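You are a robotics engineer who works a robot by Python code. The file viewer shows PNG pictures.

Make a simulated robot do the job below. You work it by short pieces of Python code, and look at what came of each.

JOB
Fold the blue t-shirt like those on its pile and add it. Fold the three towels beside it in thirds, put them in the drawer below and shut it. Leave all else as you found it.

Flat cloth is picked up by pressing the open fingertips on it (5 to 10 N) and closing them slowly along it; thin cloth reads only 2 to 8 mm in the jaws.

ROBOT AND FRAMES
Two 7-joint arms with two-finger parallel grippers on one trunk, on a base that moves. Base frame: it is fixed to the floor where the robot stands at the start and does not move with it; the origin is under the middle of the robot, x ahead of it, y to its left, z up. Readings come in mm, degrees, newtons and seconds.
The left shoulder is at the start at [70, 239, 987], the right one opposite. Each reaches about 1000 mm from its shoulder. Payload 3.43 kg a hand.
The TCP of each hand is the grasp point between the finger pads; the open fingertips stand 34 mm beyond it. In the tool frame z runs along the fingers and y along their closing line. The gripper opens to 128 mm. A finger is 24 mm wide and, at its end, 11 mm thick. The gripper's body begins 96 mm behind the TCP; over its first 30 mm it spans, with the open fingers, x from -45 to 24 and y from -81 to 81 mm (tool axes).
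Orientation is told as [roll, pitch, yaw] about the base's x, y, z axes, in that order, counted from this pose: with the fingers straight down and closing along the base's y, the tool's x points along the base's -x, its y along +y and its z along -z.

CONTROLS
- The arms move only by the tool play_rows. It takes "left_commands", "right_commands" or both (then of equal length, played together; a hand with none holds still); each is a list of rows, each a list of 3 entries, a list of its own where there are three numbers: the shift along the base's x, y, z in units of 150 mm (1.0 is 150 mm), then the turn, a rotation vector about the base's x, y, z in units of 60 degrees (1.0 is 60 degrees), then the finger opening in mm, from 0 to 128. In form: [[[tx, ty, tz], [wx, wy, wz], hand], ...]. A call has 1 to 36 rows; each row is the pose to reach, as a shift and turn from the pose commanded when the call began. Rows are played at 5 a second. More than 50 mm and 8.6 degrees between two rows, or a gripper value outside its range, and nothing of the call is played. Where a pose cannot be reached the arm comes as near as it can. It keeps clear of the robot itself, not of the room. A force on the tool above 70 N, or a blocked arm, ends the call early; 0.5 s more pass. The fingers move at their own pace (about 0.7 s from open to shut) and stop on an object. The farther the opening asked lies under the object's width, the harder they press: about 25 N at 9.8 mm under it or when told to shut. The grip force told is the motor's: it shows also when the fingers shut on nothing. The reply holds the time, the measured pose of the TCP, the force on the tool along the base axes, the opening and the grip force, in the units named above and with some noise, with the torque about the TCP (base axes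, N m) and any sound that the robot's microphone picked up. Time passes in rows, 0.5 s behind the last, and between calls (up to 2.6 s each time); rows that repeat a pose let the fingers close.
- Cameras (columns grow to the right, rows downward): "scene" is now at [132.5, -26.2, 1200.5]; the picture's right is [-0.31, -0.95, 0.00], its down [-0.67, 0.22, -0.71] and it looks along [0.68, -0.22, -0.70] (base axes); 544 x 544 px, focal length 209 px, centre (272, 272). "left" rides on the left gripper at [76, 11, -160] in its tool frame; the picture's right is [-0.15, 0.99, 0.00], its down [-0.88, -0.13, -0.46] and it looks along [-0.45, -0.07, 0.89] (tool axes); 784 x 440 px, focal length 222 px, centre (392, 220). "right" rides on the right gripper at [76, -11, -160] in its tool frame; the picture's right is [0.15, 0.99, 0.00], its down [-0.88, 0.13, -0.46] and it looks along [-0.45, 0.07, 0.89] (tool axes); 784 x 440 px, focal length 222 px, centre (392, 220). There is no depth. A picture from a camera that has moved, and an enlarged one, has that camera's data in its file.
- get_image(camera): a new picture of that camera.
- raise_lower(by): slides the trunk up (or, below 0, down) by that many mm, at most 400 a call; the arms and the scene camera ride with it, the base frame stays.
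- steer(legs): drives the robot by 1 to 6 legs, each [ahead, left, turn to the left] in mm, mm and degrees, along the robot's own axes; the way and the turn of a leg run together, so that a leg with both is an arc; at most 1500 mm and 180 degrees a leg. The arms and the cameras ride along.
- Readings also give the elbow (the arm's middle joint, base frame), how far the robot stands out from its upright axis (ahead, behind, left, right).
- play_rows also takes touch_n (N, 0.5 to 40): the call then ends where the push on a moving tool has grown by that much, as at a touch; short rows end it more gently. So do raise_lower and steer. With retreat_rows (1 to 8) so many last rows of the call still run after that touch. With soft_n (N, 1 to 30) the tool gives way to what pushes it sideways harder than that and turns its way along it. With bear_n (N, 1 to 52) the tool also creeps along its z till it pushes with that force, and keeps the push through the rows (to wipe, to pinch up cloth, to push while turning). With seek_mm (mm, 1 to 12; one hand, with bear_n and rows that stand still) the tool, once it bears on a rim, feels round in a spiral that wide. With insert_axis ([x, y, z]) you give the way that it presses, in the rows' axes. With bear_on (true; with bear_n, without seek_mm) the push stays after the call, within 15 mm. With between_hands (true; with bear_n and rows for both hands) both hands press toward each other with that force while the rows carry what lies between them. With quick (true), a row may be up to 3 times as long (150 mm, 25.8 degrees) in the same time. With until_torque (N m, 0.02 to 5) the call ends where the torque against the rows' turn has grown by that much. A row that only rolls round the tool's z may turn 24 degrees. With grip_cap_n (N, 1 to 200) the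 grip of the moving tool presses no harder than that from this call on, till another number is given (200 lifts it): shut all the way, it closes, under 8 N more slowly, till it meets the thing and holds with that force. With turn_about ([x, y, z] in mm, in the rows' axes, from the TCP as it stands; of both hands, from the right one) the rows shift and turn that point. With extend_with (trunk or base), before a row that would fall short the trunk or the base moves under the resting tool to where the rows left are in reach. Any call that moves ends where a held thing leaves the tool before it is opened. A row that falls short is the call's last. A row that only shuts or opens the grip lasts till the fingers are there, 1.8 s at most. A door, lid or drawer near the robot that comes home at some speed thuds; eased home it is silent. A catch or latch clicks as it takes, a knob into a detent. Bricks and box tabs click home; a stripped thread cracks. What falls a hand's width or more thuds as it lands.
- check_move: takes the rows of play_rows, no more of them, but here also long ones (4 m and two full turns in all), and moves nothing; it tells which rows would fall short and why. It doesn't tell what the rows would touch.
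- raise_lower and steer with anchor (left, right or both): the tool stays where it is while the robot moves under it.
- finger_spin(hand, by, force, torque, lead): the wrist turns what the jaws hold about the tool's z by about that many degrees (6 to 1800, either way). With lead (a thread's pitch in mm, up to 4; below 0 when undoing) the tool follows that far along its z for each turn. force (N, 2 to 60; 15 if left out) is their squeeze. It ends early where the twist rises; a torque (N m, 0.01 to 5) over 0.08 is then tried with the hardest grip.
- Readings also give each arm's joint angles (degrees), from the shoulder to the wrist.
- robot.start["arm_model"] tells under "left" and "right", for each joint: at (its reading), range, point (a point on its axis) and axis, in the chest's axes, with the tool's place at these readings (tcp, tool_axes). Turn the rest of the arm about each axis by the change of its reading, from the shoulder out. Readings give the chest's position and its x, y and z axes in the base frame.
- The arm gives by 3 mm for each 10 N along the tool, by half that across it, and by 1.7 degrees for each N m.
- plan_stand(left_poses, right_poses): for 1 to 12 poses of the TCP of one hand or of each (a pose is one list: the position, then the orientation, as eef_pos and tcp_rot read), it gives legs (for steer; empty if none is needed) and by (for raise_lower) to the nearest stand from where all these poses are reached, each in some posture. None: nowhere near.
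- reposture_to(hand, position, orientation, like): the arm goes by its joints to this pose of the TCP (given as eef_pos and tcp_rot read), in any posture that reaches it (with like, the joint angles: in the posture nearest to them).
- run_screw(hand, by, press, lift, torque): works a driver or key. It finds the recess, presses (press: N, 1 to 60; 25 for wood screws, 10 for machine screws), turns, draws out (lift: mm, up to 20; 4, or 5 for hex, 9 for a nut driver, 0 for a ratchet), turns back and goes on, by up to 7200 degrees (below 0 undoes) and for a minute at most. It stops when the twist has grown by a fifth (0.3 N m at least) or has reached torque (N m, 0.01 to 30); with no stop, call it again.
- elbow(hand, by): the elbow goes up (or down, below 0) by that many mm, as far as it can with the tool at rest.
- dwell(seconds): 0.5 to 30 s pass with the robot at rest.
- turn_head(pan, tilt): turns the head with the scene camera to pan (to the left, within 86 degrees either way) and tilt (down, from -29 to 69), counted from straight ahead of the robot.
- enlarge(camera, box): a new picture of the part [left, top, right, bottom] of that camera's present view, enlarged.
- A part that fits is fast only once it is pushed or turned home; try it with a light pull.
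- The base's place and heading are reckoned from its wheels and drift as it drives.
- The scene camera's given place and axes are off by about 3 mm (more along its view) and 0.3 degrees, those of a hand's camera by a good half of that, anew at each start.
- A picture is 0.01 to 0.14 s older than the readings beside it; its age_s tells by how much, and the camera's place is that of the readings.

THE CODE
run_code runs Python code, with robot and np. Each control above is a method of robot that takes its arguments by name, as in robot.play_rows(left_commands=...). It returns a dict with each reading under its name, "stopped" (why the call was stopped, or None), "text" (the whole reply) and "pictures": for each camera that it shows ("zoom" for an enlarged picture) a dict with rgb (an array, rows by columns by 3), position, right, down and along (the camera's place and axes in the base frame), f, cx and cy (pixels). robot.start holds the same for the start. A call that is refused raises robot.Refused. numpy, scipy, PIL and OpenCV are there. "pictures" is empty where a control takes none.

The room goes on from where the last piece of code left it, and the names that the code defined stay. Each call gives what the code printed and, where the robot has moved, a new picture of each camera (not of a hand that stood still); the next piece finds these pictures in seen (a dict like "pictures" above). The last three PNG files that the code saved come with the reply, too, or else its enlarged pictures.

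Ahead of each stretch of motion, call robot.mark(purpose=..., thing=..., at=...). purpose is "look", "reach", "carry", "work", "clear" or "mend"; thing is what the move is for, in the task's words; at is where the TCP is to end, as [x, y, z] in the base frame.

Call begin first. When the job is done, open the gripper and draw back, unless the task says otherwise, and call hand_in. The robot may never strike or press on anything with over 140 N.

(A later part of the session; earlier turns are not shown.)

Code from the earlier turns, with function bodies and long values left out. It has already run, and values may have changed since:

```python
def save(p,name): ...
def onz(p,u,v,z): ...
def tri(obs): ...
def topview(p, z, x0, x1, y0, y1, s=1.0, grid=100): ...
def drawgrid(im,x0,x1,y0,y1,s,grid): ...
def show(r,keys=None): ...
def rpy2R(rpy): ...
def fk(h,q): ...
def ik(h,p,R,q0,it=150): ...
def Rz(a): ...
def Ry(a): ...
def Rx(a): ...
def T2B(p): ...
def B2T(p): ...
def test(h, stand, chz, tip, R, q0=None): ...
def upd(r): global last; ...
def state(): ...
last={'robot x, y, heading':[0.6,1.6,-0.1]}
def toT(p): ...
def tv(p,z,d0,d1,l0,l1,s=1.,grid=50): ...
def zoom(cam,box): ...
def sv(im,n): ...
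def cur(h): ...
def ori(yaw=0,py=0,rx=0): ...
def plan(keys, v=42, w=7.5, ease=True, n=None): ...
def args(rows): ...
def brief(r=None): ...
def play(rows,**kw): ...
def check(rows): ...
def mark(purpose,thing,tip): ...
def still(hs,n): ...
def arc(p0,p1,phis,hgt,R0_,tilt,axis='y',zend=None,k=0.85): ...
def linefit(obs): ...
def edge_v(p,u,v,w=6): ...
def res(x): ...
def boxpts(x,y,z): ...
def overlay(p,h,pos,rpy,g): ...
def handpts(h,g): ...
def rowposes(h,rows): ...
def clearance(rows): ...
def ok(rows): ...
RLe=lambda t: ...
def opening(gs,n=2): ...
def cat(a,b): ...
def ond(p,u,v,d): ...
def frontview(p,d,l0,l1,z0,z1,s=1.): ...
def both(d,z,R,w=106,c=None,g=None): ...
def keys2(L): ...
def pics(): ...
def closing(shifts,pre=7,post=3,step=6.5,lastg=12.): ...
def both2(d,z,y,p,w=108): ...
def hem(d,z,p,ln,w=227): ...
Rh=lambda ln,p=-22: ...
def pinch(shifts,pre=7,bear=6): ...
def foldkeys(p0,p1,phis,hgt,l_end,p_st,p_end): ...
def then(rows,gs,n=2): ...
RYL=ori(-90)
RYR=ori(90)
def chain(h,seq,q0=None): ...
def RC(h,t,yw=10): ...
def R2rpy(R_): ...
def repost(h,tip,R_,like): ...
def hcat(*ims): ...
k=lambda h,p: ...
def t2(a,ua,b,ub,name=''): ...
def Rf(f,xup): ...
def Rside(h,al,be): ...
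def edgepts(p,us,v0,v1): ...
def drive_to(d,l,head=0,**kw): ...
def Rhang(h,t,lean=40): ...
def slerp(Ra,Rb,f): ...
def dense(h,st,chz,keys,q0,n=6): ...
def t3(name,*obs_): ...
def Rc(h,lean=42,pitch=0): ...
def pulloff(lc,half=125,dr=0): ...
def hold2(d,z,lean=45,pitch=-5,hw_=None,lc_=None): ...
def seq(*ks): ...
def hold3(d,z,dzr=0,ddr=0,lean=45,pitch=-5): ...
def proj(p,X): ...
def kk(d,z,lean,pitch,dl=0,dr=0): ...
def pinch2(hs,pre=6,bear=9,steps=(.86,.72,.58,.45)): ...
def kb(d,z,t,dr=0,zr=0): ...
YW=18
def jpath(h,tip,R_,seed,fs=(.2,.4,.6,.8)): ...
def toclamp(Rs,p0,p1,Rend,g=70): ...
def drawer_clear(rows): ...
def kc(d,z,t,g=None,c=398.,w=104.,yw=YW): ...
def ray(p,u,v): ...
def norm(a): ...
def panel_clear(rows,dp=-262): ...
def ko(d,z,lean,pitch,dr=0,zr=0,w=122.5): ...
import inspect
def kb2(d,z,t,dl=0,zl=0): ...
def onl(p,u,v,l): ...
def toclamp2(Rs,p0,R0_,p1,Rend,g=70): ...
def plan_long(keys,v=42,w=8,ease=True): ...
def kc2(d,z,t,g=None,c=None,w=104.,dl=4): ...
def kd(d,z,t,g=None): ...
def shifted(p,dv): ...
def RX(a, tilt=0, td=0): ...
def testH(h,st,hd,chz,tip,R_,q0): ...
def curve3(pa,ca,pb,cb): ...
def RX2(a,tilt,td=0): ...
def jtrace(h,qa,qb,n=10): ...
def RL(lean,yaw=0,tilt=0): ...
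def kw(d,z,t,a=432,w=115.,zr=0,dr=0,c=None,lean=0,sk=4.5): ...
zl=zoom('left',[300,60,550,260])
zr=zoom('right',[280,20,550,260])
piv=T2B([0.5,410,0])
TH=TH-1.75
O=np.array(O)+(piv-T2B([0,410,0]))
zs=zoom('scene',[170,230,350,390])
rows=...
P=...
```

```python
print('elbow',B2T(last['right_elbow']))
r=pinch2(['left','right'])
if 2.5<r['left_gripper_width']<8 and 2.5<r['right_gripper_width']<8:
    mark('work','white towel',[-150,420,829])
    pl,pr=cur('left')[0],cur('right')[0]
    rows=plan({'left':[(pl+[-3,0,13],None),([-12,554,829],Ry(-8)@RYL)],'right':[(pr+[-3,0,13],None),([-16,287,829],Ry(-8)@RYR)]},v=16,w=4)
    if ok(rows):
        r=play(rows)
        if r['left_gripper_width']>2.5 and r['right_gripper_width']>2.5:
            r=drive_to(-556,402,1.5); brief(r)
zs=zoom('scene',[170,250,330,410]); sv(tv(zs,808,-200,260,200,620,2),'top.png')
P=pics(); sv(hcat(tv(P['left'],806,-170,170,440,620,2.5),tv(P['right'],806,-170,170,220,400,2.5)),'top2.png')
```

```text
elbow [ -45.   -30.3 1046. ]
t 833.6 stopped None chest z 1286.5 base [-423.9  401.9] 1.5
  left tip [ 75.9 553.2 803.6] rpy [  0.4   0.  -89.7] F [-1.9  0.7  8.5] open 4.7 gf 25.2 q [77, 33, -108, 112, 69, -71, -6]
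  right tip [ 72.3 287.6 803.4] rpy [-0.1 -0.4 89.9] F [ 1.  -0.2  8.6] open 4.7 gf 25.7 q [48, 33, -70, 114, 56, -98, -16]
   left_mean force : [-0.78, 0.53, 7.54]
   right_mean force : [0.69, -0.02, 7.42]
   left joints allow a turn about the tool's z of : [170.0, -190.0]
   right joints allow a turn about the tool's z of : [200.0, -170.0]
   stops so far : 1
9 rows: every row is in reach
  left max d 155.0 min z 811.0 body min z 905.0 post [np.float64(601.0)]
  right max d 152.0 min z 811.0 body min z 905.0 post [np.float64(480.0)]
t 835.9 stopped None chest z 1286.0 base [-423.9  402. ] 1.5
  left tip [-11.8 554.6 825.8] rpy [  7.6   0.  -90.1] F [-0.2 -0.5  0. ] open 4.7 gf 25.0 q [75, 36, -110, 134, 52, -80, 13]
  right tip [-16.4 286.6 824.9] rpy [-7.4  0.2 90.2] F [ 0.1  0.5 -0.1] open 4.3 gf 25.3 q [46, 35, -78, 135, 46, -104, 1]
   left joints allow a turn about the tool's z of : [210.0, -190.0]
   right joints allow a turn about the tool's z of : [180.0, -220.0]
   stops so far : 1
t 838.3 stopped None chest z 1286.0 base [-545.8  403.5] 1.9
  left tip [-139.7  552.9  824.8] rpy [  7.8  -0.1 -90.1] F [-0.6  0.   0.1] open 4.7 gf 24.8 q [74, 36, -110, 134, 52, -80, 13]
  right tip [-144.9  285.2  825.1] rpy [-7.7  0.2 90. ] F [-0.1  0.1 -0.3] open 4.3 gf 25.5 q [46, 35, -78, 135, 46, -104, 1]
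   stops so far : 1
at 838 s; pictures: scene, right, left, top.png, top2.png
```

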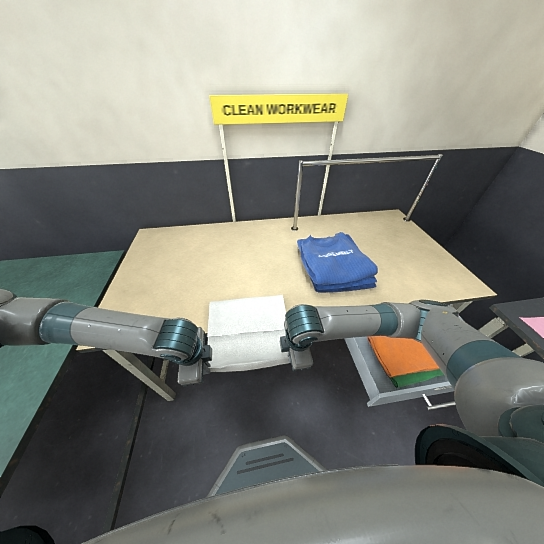

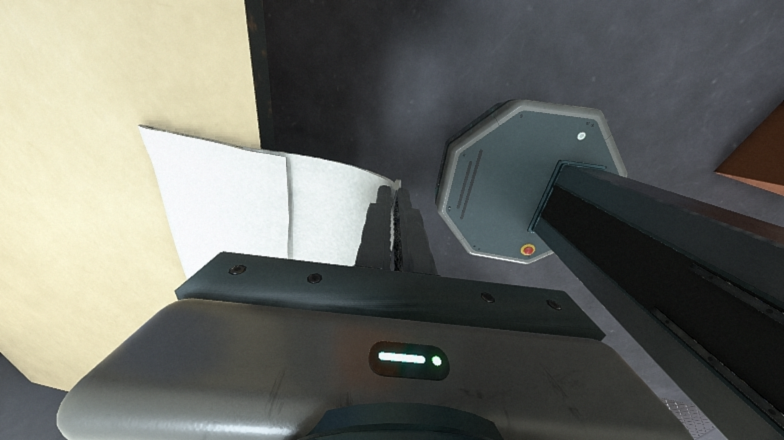

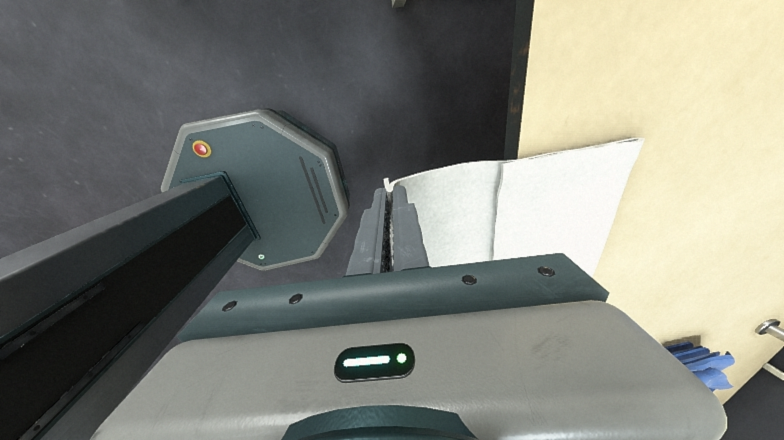

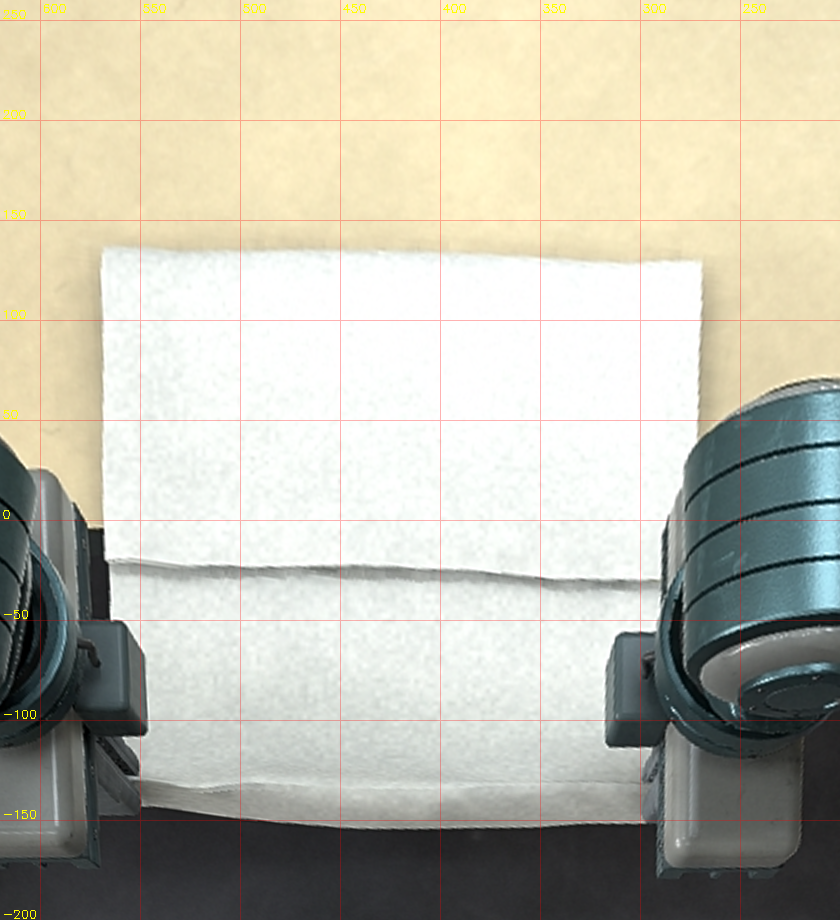

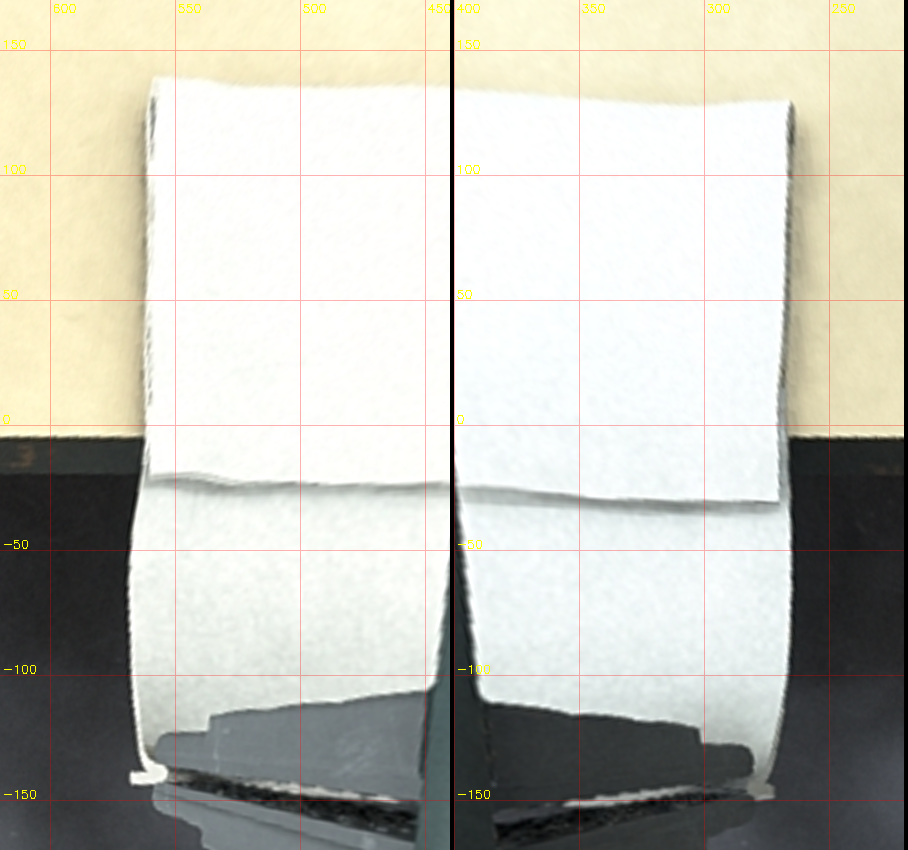

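```python
def kb3(d,z,t,g=None,dl=0): return {'left':([d+dl,549,z],Ry(t)@RYL,g),'right':([d,282,z],Ry(t)@RYR,g)}
rows=plan(seq(kb3(-152,828,-8,dl=-3),kb3(-124,864,-4,dl=-2),kb3(-84,892,2,dl=-1),kb3(-37,902,10),kb3(15,886,18),kb3(43,859,25),kb3(57,839,29),kb3(64,831,30)),v=17,w=6)
print(len(rows['left']))
if ok(rows):
    mark('work','white towel',[64,416,831])
    r=play(rows)
zl=zoom('left',[270,100,530,290]); zr=zoom('right',[260,100,520,290]); save(zl,'zl.png'); save(zr,'zr.png')
zs=zoom('scene',[170,250,330,410]); sv(tv(zs,812,-100,200,220,640,2),'top.png')
```

```text
20
20 rows: every row is in reach
  left max d 241.0 min z 824.0 body min z 903.0 post [np.float64(546.0)]
  right max d 241.0 min z 824.0 body min z 903.0 post [np.float64(401.0)]
t 843.2 stopped None chest z 1286.5 base [-545.8  403.5] 1.9
  left tip [ 64.1 548.5 831. ] rpy [-29.7  -0.1 -90. ] F [-1.6  0.8  0. ] open 4.7 gf 25.1 q [76, 13, -100, 52, 105, -95, -53]
  right tip [ 64.2 281.5 830.8] rpy [30.   0.  90.1] F [ 0.6  0.7 -0.5] open 4.3 gf 24.6 q [68, 16, -80, 56, 89, -104, -48]
   left joints allow a turn about the tool's z of : [110.0, -230.0]
   right joints allow a turn about the tool's z of : [220.0, -120.0]
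   stops so far : 1
at 843 s; pictures: scene, right, left, zl.png, zr.png, top.png
```

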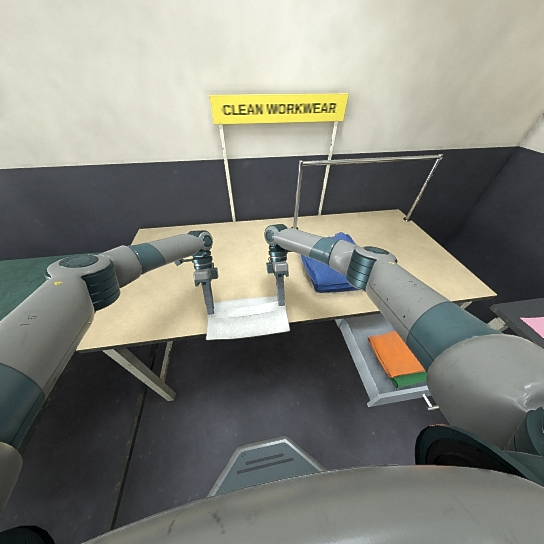

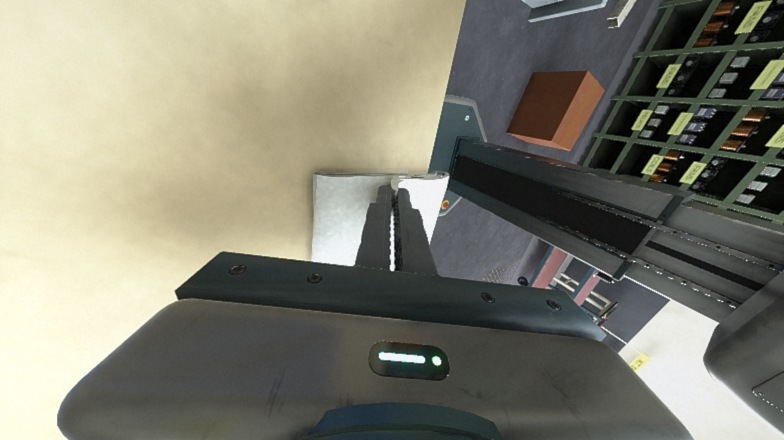

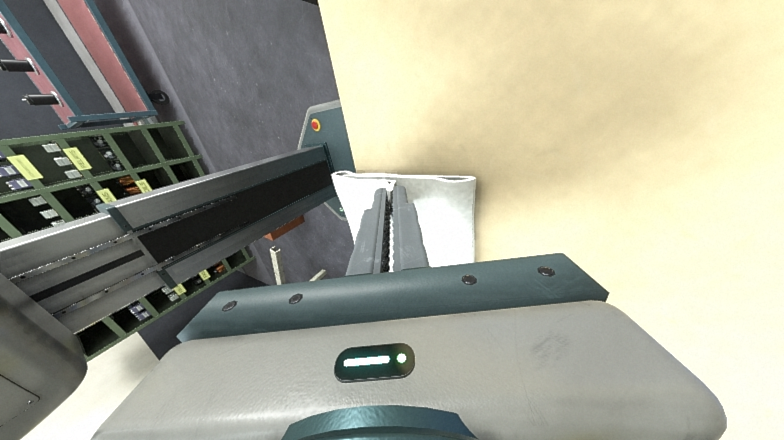

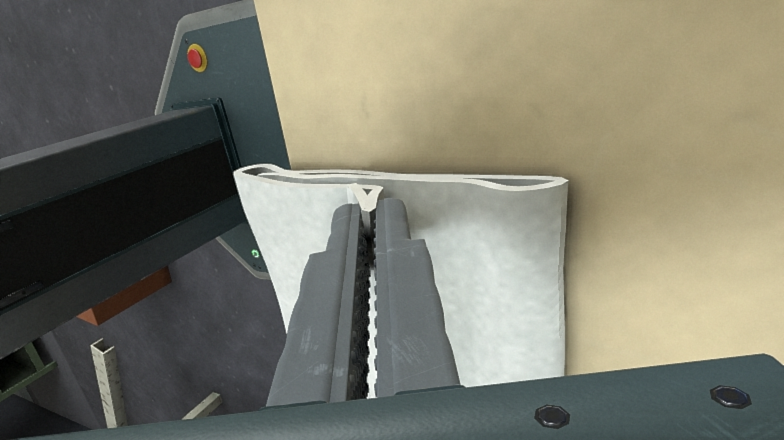

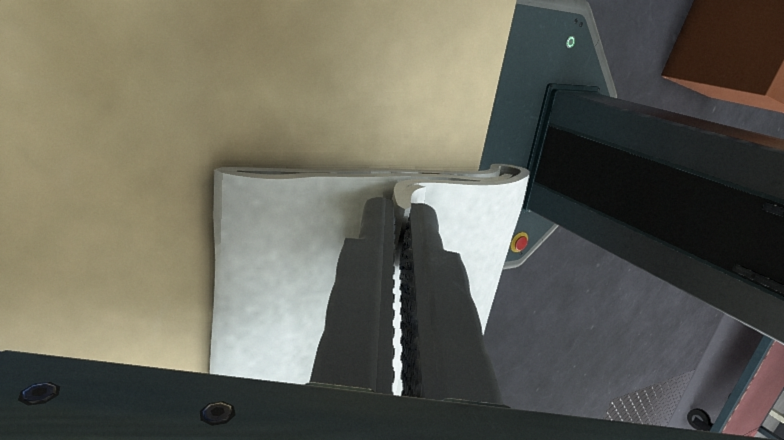

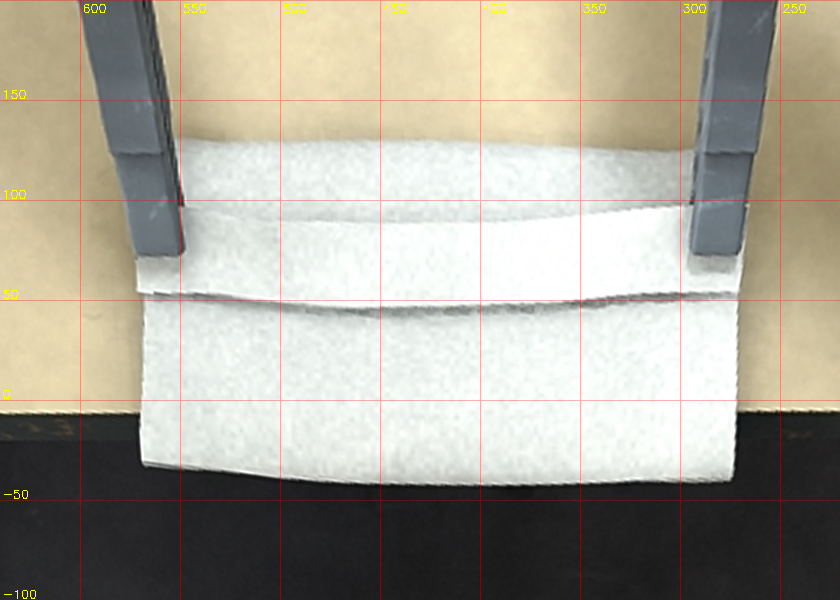

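```python
rows=plan(seq(kb3(65,834,28,26),kb3(63,843,16,76)),n=5)
rows=then(rows,76,1)
mark('clear','white towel',[63,416,843])
if ok(rows): r=play(rows)
zl=zoom('left',[280,110,500,260]); zr=zoom('right',[280,110,500,260]); save(zl,'zl.png'); save(zr,'zr.png')
zs=zoom('scene',[190,270,310,360]); save(zs,'zs.png')
```

```text
6 rows: every row is in reach
  left max d 234.0 min z 823.0 body min z 903.0 post [np.float64(548.0)]
  right max d 233.0 min z 823.0 body min z 903.0 post [np.float64(408.0)]
t 844.7 stopped None chest z 1286.3 base [-545.7  403.5] 1.9
  left tip [ 62.8 549.3 843.2] rpy [-16.3  -0.1 -90. ] F [-0.8  0.5 -0.5] open 76.0 gf 0.1 q [80, 22, -102, 75, 98, -83, -40]
  right tip [ 62.7 282.4 842.9] rpy [16.   0.2 90.1] F [ 0.6  0.5 -1.5] open 76.0 gf 0.0 q [68, 24, -80, 78, 83, -95, -36]
   left joints allow a turn about the tool's z of : [130.0, -220.0]
   right joints allow a turn about the tool's z of : [210.0, -130.0]
   stops so far : 1
at 845 s; pictures: scene, right, left, zl.png, zr.png, zs.png
```

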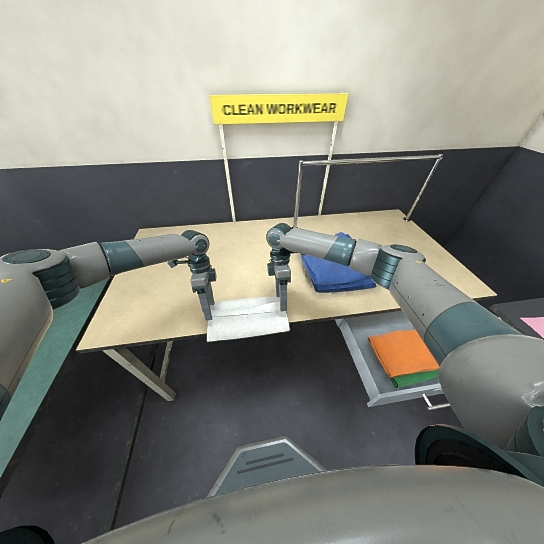

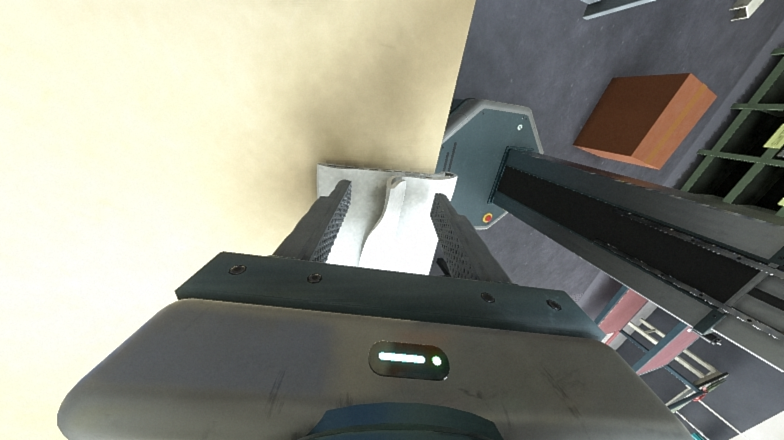

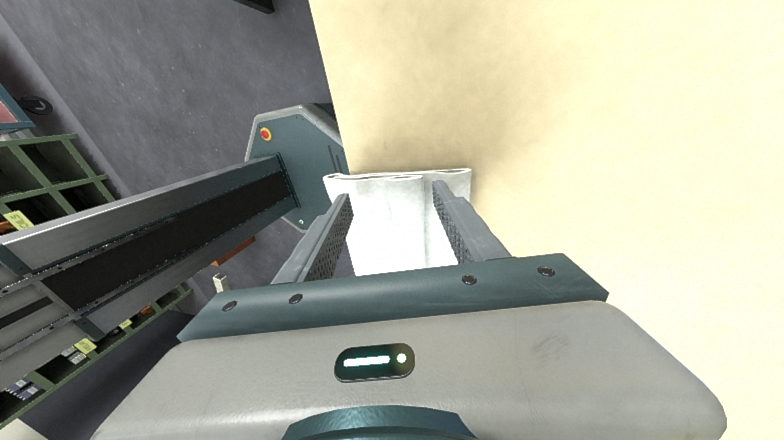

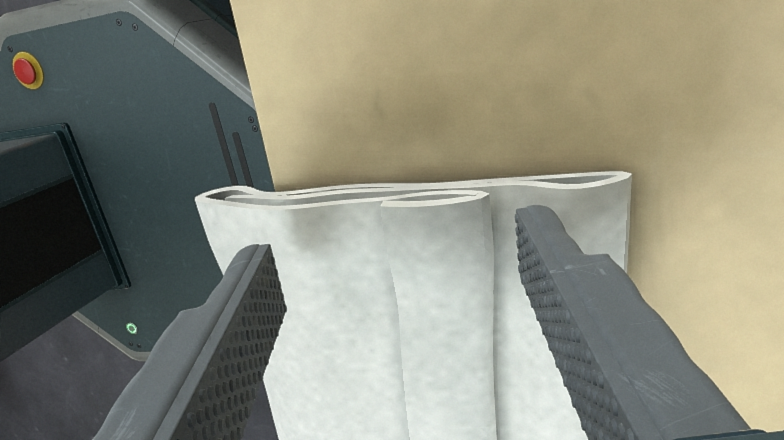

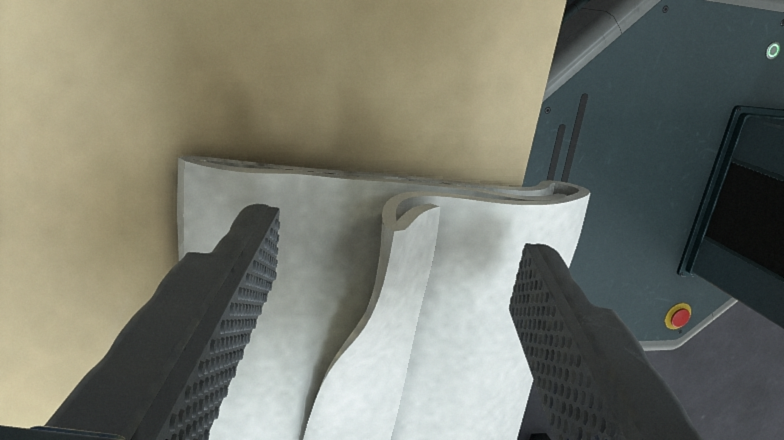

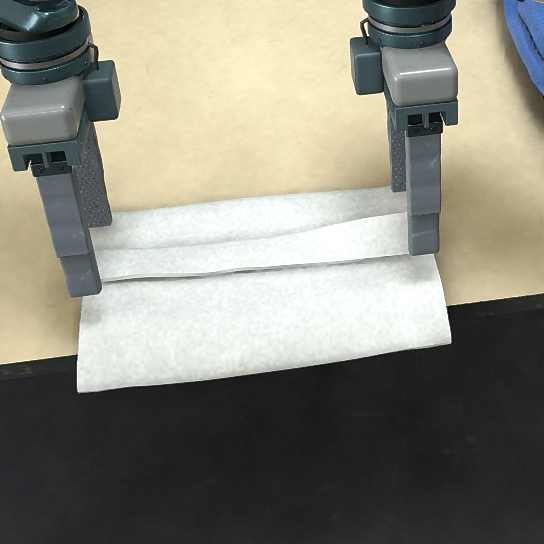

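```python
cO=414.
tl,tr=[-85,cO+121,805],[-85,cO-121,805]
def toclamp3(h,p1):
    p0,R0_=cur(h); Re=RC(h,-93,YW); p1=np.array(p1,float); ks=[]
    for fr,f,zz in zip((.17,.38,.6,.8),(.15,.55,.9,1.),(872,878,862,830)):
        p=p0+(p1-p0)*f; p[2]=zz; ks.append((p,slerp(R0_,Re,fr),76-6*f))
    return ks+[(p1,Re,70)]
rows=plan_long({'left':toclamp3('left',tl),'right':toclamp3('right',tr)},v=30,w=7.8)
if ok(rows):
    drawer_clear(rows)
    mark('reach','white towel',[-8,cO,806])
    r=play(rows)
    print(B2T(last['right_elbow']))
    zl=zoom('left',[290,70,490,290]); zr=zoom('right',[290,70,490,290]); save(zl,'zl.png'); save(zr,'zr.png')
    sv(hcat(frontview(zl,-30,440,620,740,860,3.5),frontview(zr,-35,210,390,740,860,3.5)),'front.png')
```

```text
16 rows: every row is in reach
  left max d 178.0 min z 714.0 body min z 714.0 post [np.float64(582.0)]
  right max d 177.0 min z 714.0 body min z 714.0 post [np.float64(455.0)]
  left lowest over drawer None lowest over table 841.0
  right lowest over drawer None lowest over table 841.0
t 848.4 stopped None chest z 1286.0 base [-545.8  403.5] 1.9
  left tip [-85.4 535.2 805.6] rpy [  93.     0.8 -107.9] F [-0.3  0.4 -0.9] open 69.8 gf 0.1 q [38, 36, -123, 107, -76, -90, 30]
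  right tip [-86.2 293.1 805.9] rpy [-92.9   0.9 108.3] F [-1.1  2.1  3.5] open 69.8 gf 0.0 q [28, 39, -110, 107, -80, -84, 26]
   left joints allow a turn about the tool's z of : [210.0, -140.0]
   right joints allow a turn about the tool's z of : [140.0, -200.0]
   stops so far : 1
[-305.7  -76.5  972. ]
at 848 s; pictures: scene, right, left, zl.png, zr.png, front.png
```

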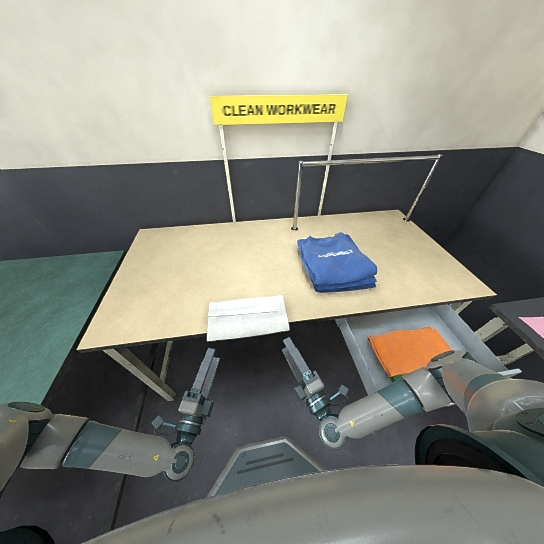

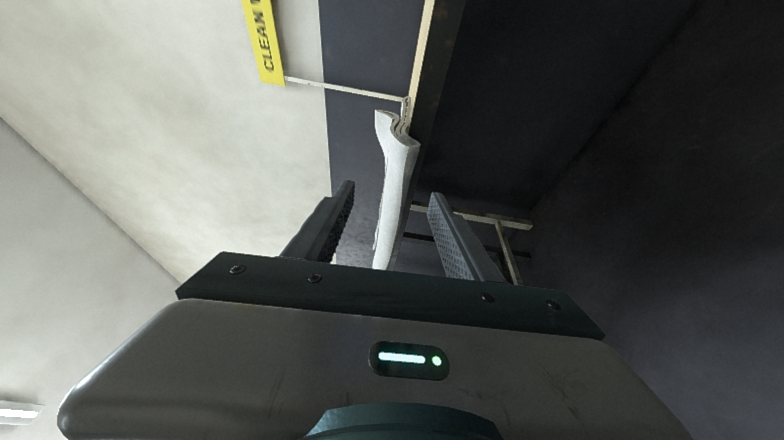

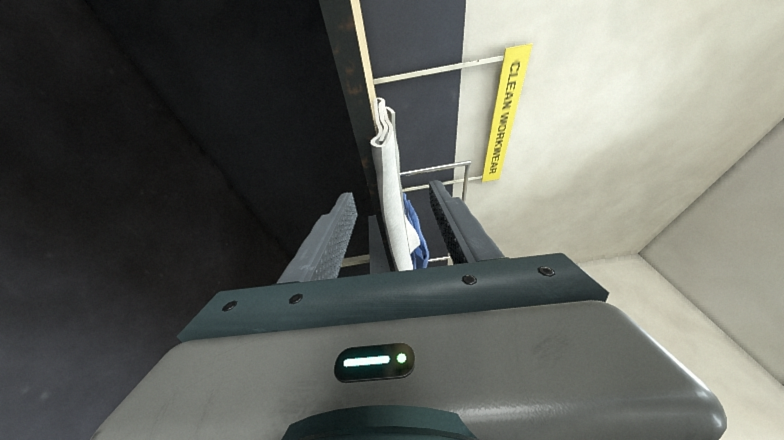

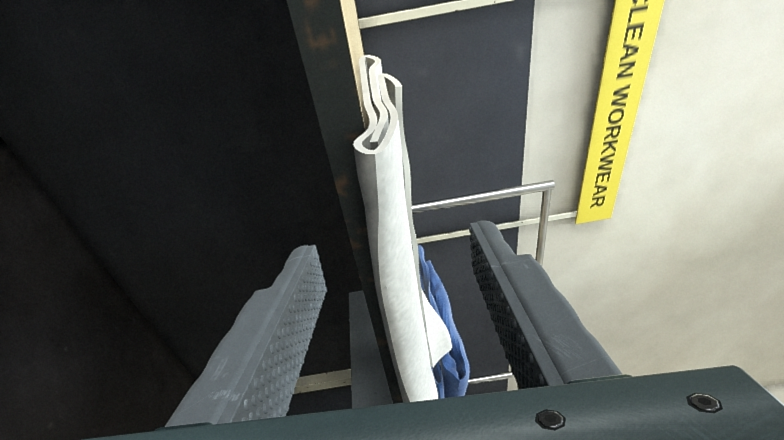

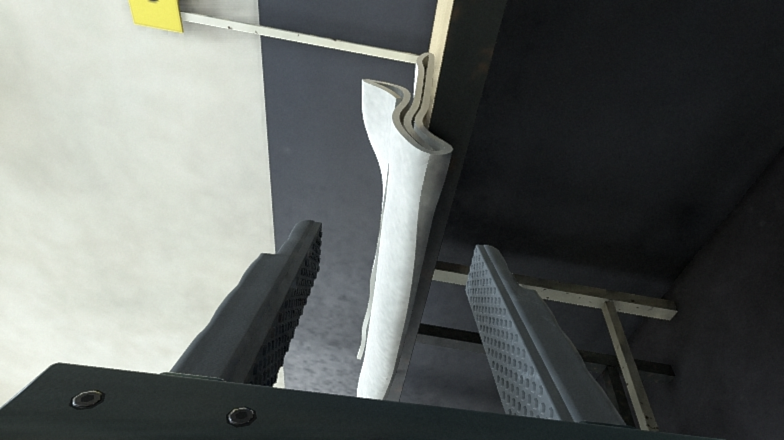

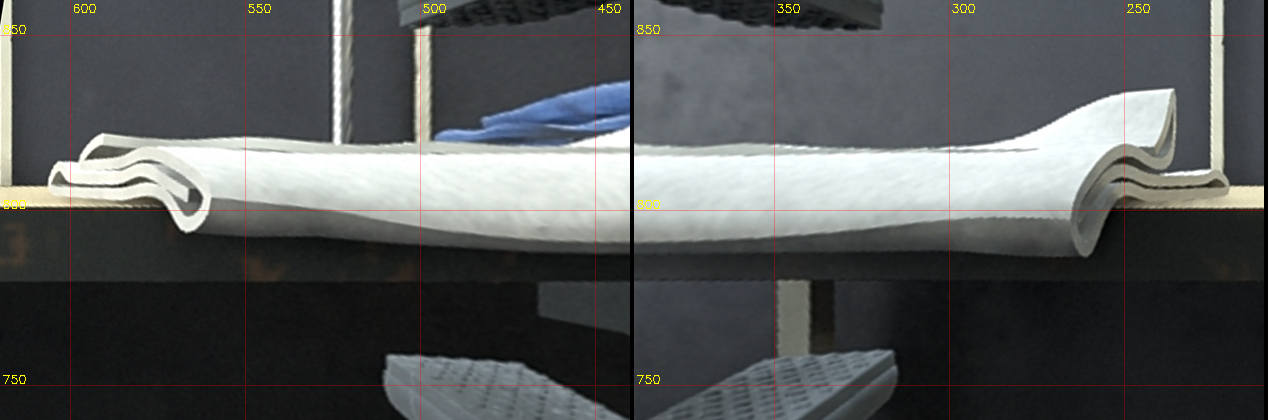

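```python
cO=412.
rows=plan(seq(kc2(-48,800,-93,70,w=113,dl=0),kc2(-8,798,-93,70,dl=0)),v=22)
if ok(rows):
    r=play(rows)
    rows=plan(seq(kc2(-7.5,807,-92,44,dl=0),kc2(-7,809,-90,24,dl=0)),n=4)
    rows=then(rows,0,3)
    for h in rows:
        for x in rows[h][-3:]: x[0]=list(np.array(x[0])+[0,0,-2/150])
    if ok(rows): r=play(rows)
zl=zoom('left',[310,90,470,290]); zr=zoom('right',[310,90,470,290]); save(zl,'zl.png'); save(zr,'zr.png')
```

```text
6 rows: every row is in reach
  left max d -2.0 min z 707.0 body min z 707.0 post [np.float64(731.0)]
  right max d -2.0 min z 707.0 body min z 707.0 post [np.float64(638.0)]
t 850.0 stopped None chest z 1285.8 base [-545.7  403.5] 1.9
  left tip [ -8.3 516.3 797.5] rpy [  92.9    0.8 -107.9] F [-0.6  0.5 -0.9] open 69.8 gf 0.0 q [42, 33, -119, 100, -70, -83, 34]
  right tip [ -7.4 307.7 797.7] rpy [-92.9   0.8 107.8] F [-1.6  2.7  3.2] open 69.8 gf 0.0 q [33, 36, -106, 100, -74, -78, 30]
   left joints allow a turn about the tool's z of : [210.0, -140.0]
   right joints allow a turn about the tool's z of : [140.0, -210.0]
   stops so far : 1
7 rows: every row is in reach
  left max d -2.0 min z 712.0 body min z 712.0 post [np.float64(732.0)]
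  right max d -2.0 min z 712.0 body min z 712.0 post [np.float64(637.0)]
t 851.7 stopped None chest z 1285.8 base [-545.7  403.5] 1.9
  left tip [ -6.9 515.6 807. ] rpy [  89.8    0.3 -107.9] F [-0.6  0.  -0.7] open 7.8 gf 25.0 q [44, 34, -118, 104, -66, -81, 32]
  right tip [ -7.1 308.2 807. ] rpy [-90.   -0.2 108.2] F [-1.4  2.5  3.5] open 8.6 gf 22.0 q [34, 38, -105, 105, -70, -76, 28]
   left_mean force : [-0.47, 0.08, -0.77]
   right_mean force : [-1.33, 2.48, 3.24]
   left joints allow a turn about the tool's z of : [210.0, -140.0]
   right joints allow a turn about the tool's z of : [150.0, -210.0]
   stops so far : 1
at 852 s; pictures: scene, right, left, zl.png, zr.png
```

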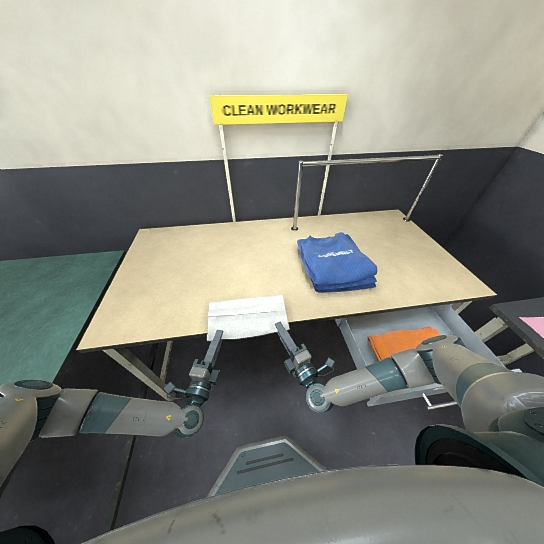

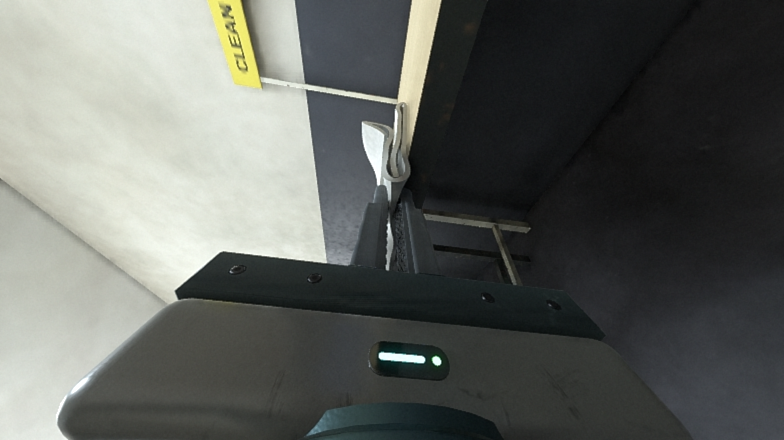

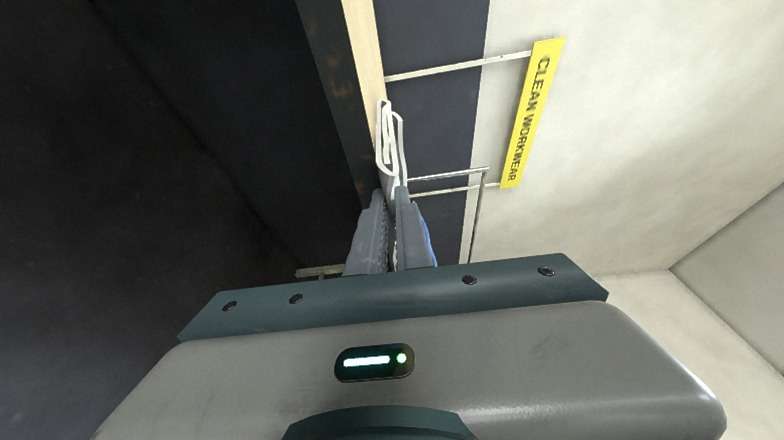

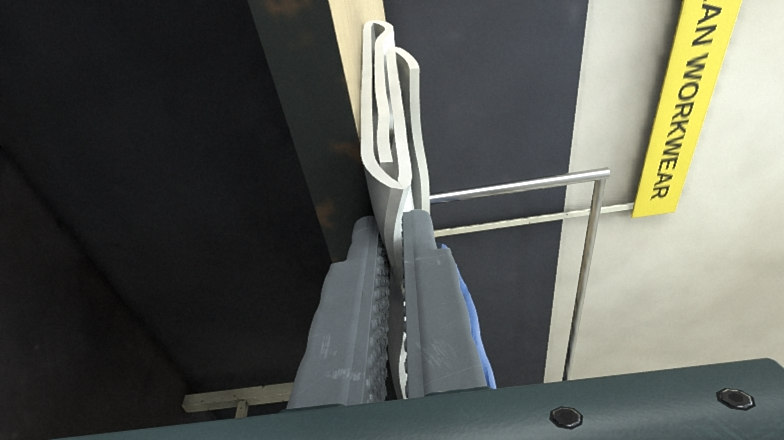

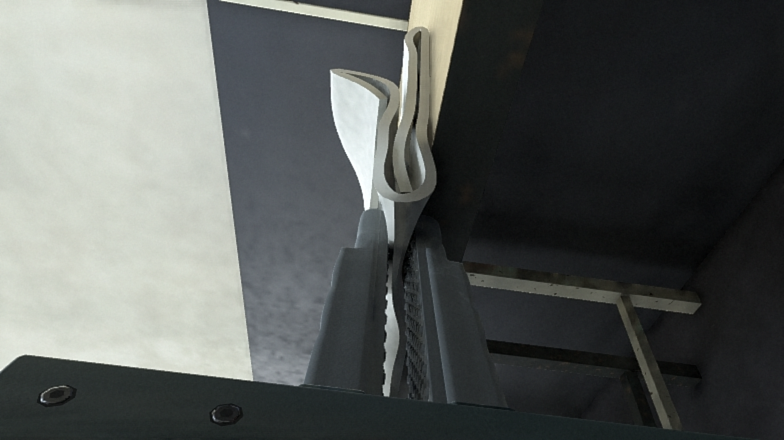

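```python
mark('carry','white towel',[-180,-212,735])
rows=plan(seq(kc2(-7,830,-84,dl=0),kc2(-12,885,-60,dl=0),kc2(-32,940,-32,dl=0),kc2(-50,958,-16,c=cO-24,dl=0)),v=28,w=7)
if ok(rows): r=play(rows)
print('elbows',B2T(last['right_elbow']),B2T(last['left_elbow']))
zl=zoom('left',[300,70,460,230]); zr=zoom('right',[330,70,490,230]); save(zl,'zl.png'); save(zr,'zr.png')
zs=zoom('scene',[190,280,310,370]); save(zs,'zs.png')
```

```text
13 rows: every row is in reach
  left max d -2.0 min z 745.0 body min z 745.0 post [np.float64(724.0)]
  right max d -2.0 min z 745.0 body min z 745.0 post [np.float64(622.0)]
t 855.1 stopped None chest z 1285.7 base [-545.8  403.5] 1.9
  left tip [-49.  491.7 958.7] rpy [ 16.7 -17.5 -95. ] F [-0.3 -0.7 -0.3] open 7.4 gf 24.5 q [91, 40, -106, 133, 61, -61, 6]
  right tip [-49.1 284.3 958.4] rpy [-16.8 -17.2  95.4] F [-0.2  0.8 -0.6] open 8.2 gf 21.7 q [76, 50, -88, 136, 62, -71, -3]
   left joints allow a turn about the tool's z of : [210.0, -200.0]
   right joints allow a turn about the tool's z of : [200.0, -200.0]
   stops so far : 1
elbows [-170.5 -134.5 1214. ] [-142.7  905.2 1282. ]
at 857 s; pictures: scene, right, left, zl.png, zr.png, zs.png
```

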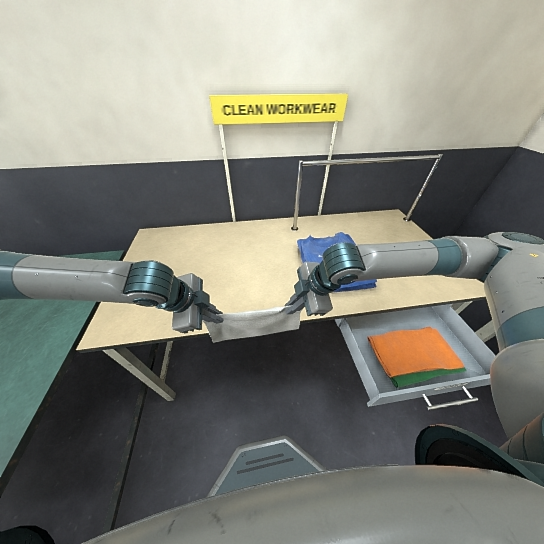

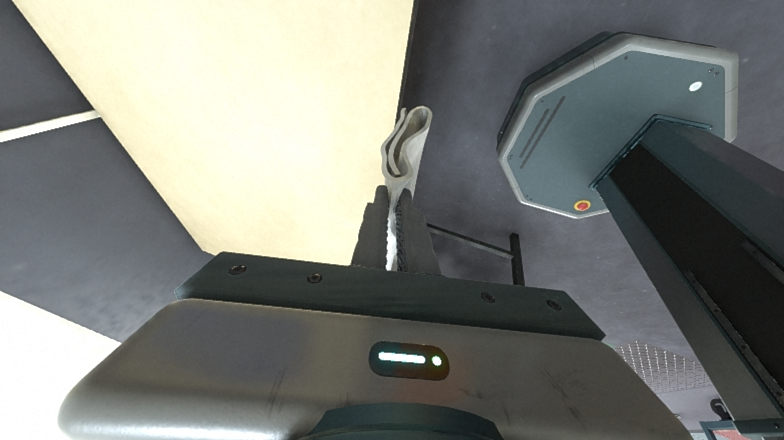

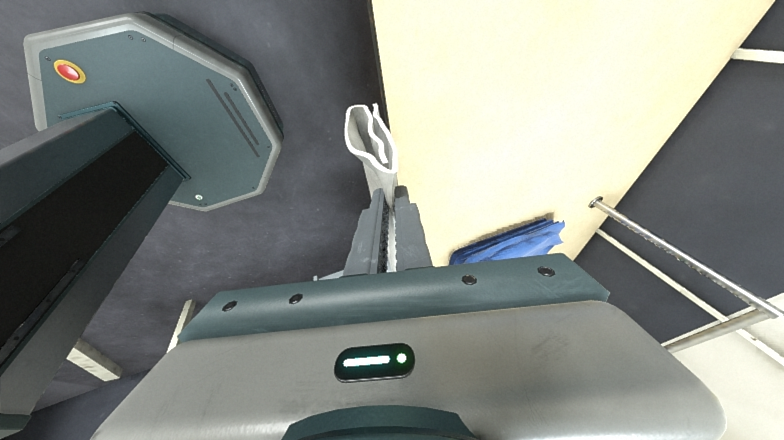

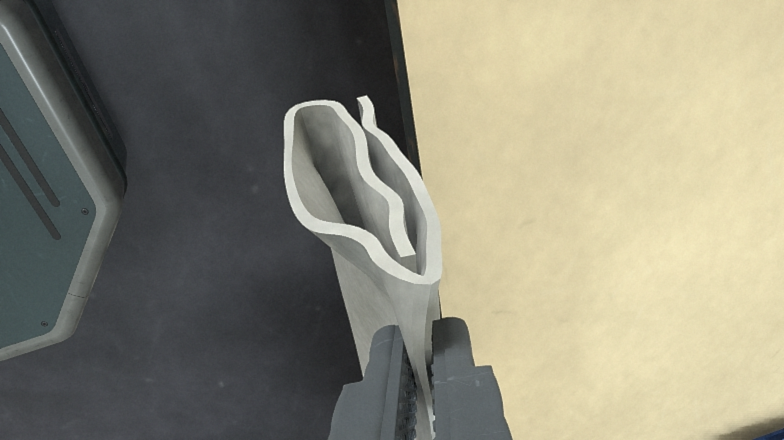

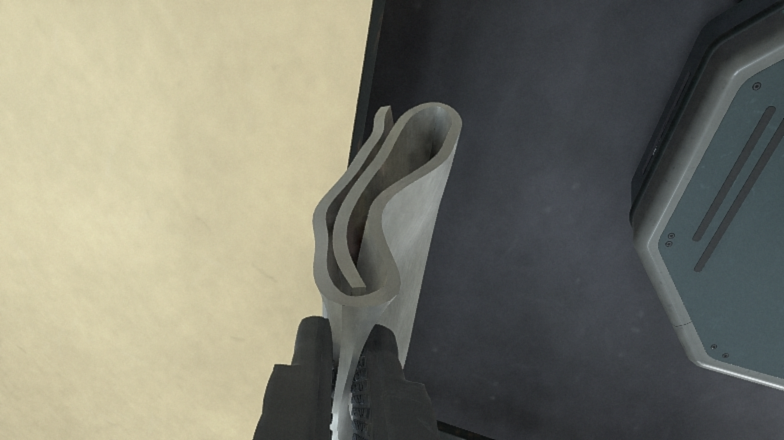

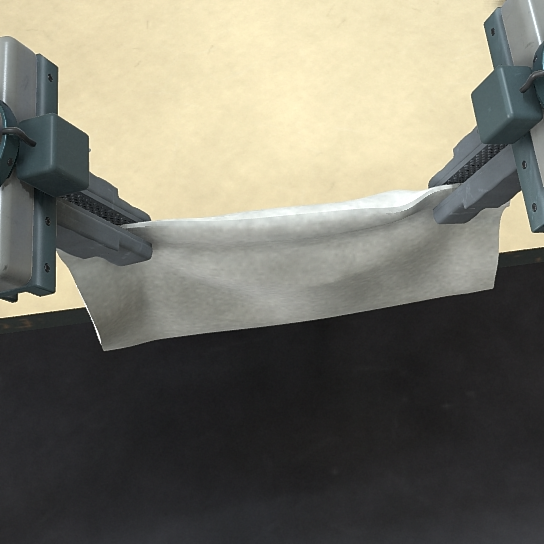

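```python
r=drive_to(-548,-188,1.0); brief(r); print(B2T(last['right_elbow']))
P=pics()
zs=zoom('scene',[160,270,340,450]); save(zs,'zs.png')
sv(tv(zs,705,-290,60,-470,50,1.8),'top.png')
```

```text
t 861.6 stopped None chest z 1285.7 base [-543.6 -207.1] 1.2
  left tip [ -44.2 -121.9  958.5] rpy [ 16.7 -17.6 -95.4] F [-0.5 -1.3  0.1] open 7.4 gf 24.8 q [91, 40, -106, 133, 61, -61, 6]
  right tip [ -45.9 -329.9  958.1] rpy [-16.9 -17.1  94.9] F [-0.2  0.7 -1.1] open 8.2 gf 21.7 q [76, 50, -88, 136, 62, -71, -3]
   stops so far : 1
[-171.3 -748.5 1214. ]
at 863 s; pictures: scene, right, left, zs.png, top.png
```

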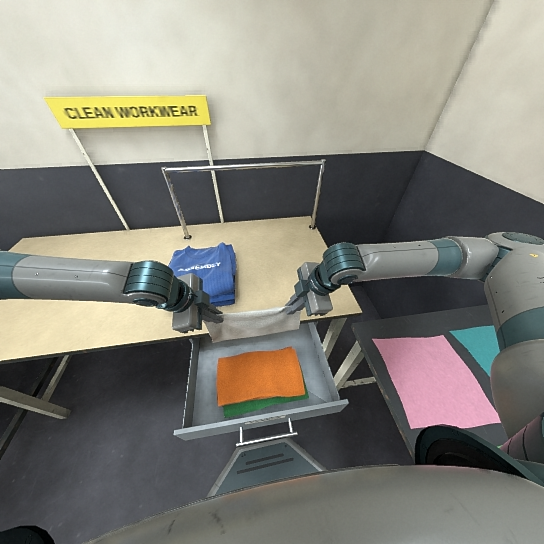

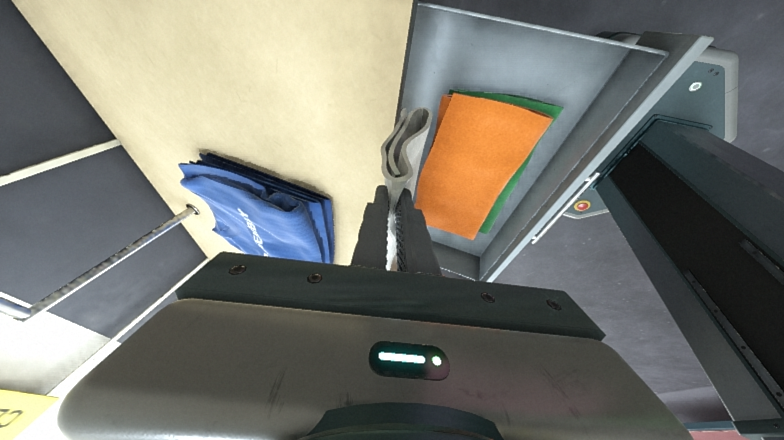

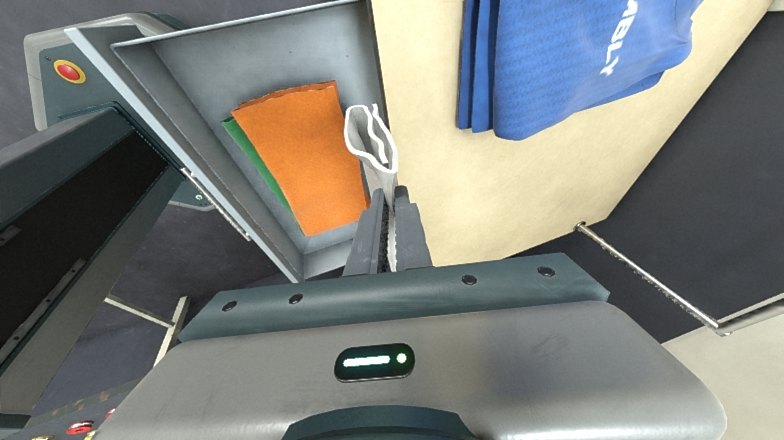

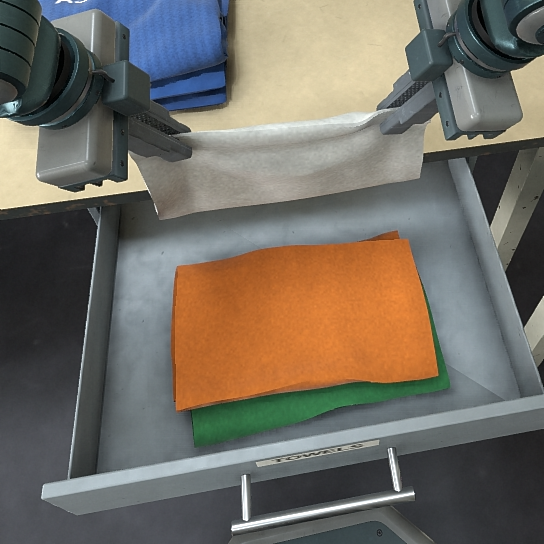

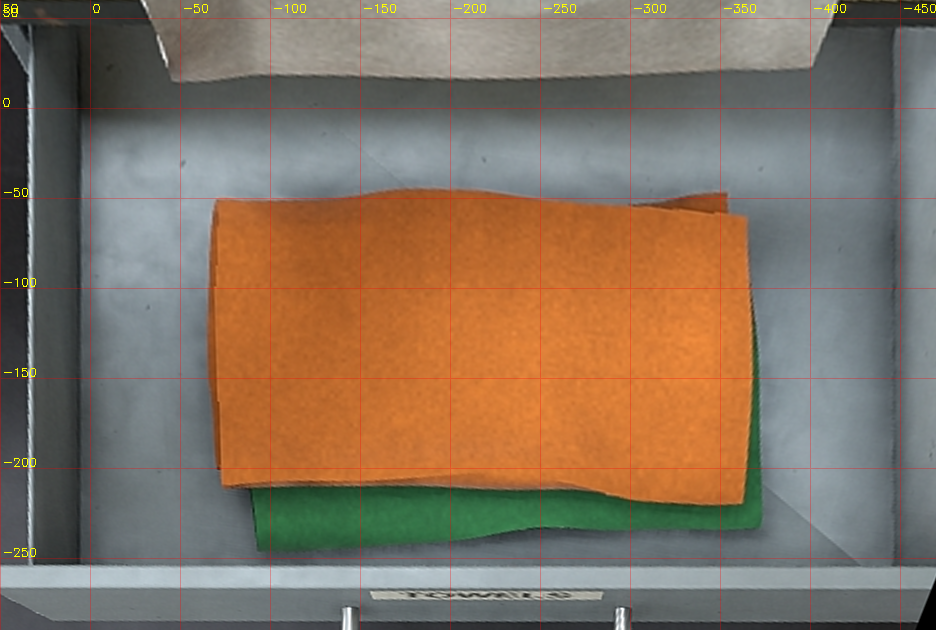

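```python
L_,R_c=P['left'],P['right']
print('edge',onz(toT(R_c),414,5,800.5),onz(toT(R_c),399,100,800.5),onz(toT(L_),372,5,800.5),onz(toT(L_),386,100,800.5))
t3('or near left',(L_,231,112),(R_c,475,240),(zs,177,411)); t3('or near right',(R_c,553,118),(L_,305,236),(zs,438,376))
t3('or far left',(L_,335,81),(zs,177,266)); t3('or far right',(R_c,454,93),(zs,408,240))
t3('bottom L',(L_,348,108),(zs,160,220)); t3('bottom R',(R_c,429,110),(zs,420,178))
t3('panel outer left',(L_,64,29),(zs,41,498))
print('inner front top',onz(toT(L_),112,46,752),onz(toT(R_c),667,53,752))
t3('bar L',(L_,184,170),(R_c,534,241),(zs,233,528)); t3('bar R',(L_,248,238),(R_c,597,175),(zs,413,494))
```

```text
edge [   1.2 -460.9  800.5] [   2.6 -368.1  800.5] [  5.8   3.5 800.5] [  5.3 -89.5 800.5]
or near left [-210.4  -77.   706.4] [2.3 1.8 2.6]
or near right [-218.4 -365.5  700. ] [2.7 2.5 2.8]
or far left [-48.5 -71.6 704.6] [2.4 2.4]
or far right [ -59.5 -366.8  697.5] [1.3 1.3]
bottom L [-51.7 -75.5 833.4] [1.9 1.9]
bottom R [ -43.4 -373.6  827.1] [0.1 0.1]
panel outer left [-276.2   32.2  770.5] [2.8 2.8]
inner front top [-260.2   13.1  752. ] [-262.5 -461.3  752. ]
bar L [-318.2 -135.2  713.6] [2.7 1.6 3.8]
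bar R [-319.2 -308.1  714.4] [0.3 0.6 0.7]
at 863 s; pictures: none, as the robot has not moved
```

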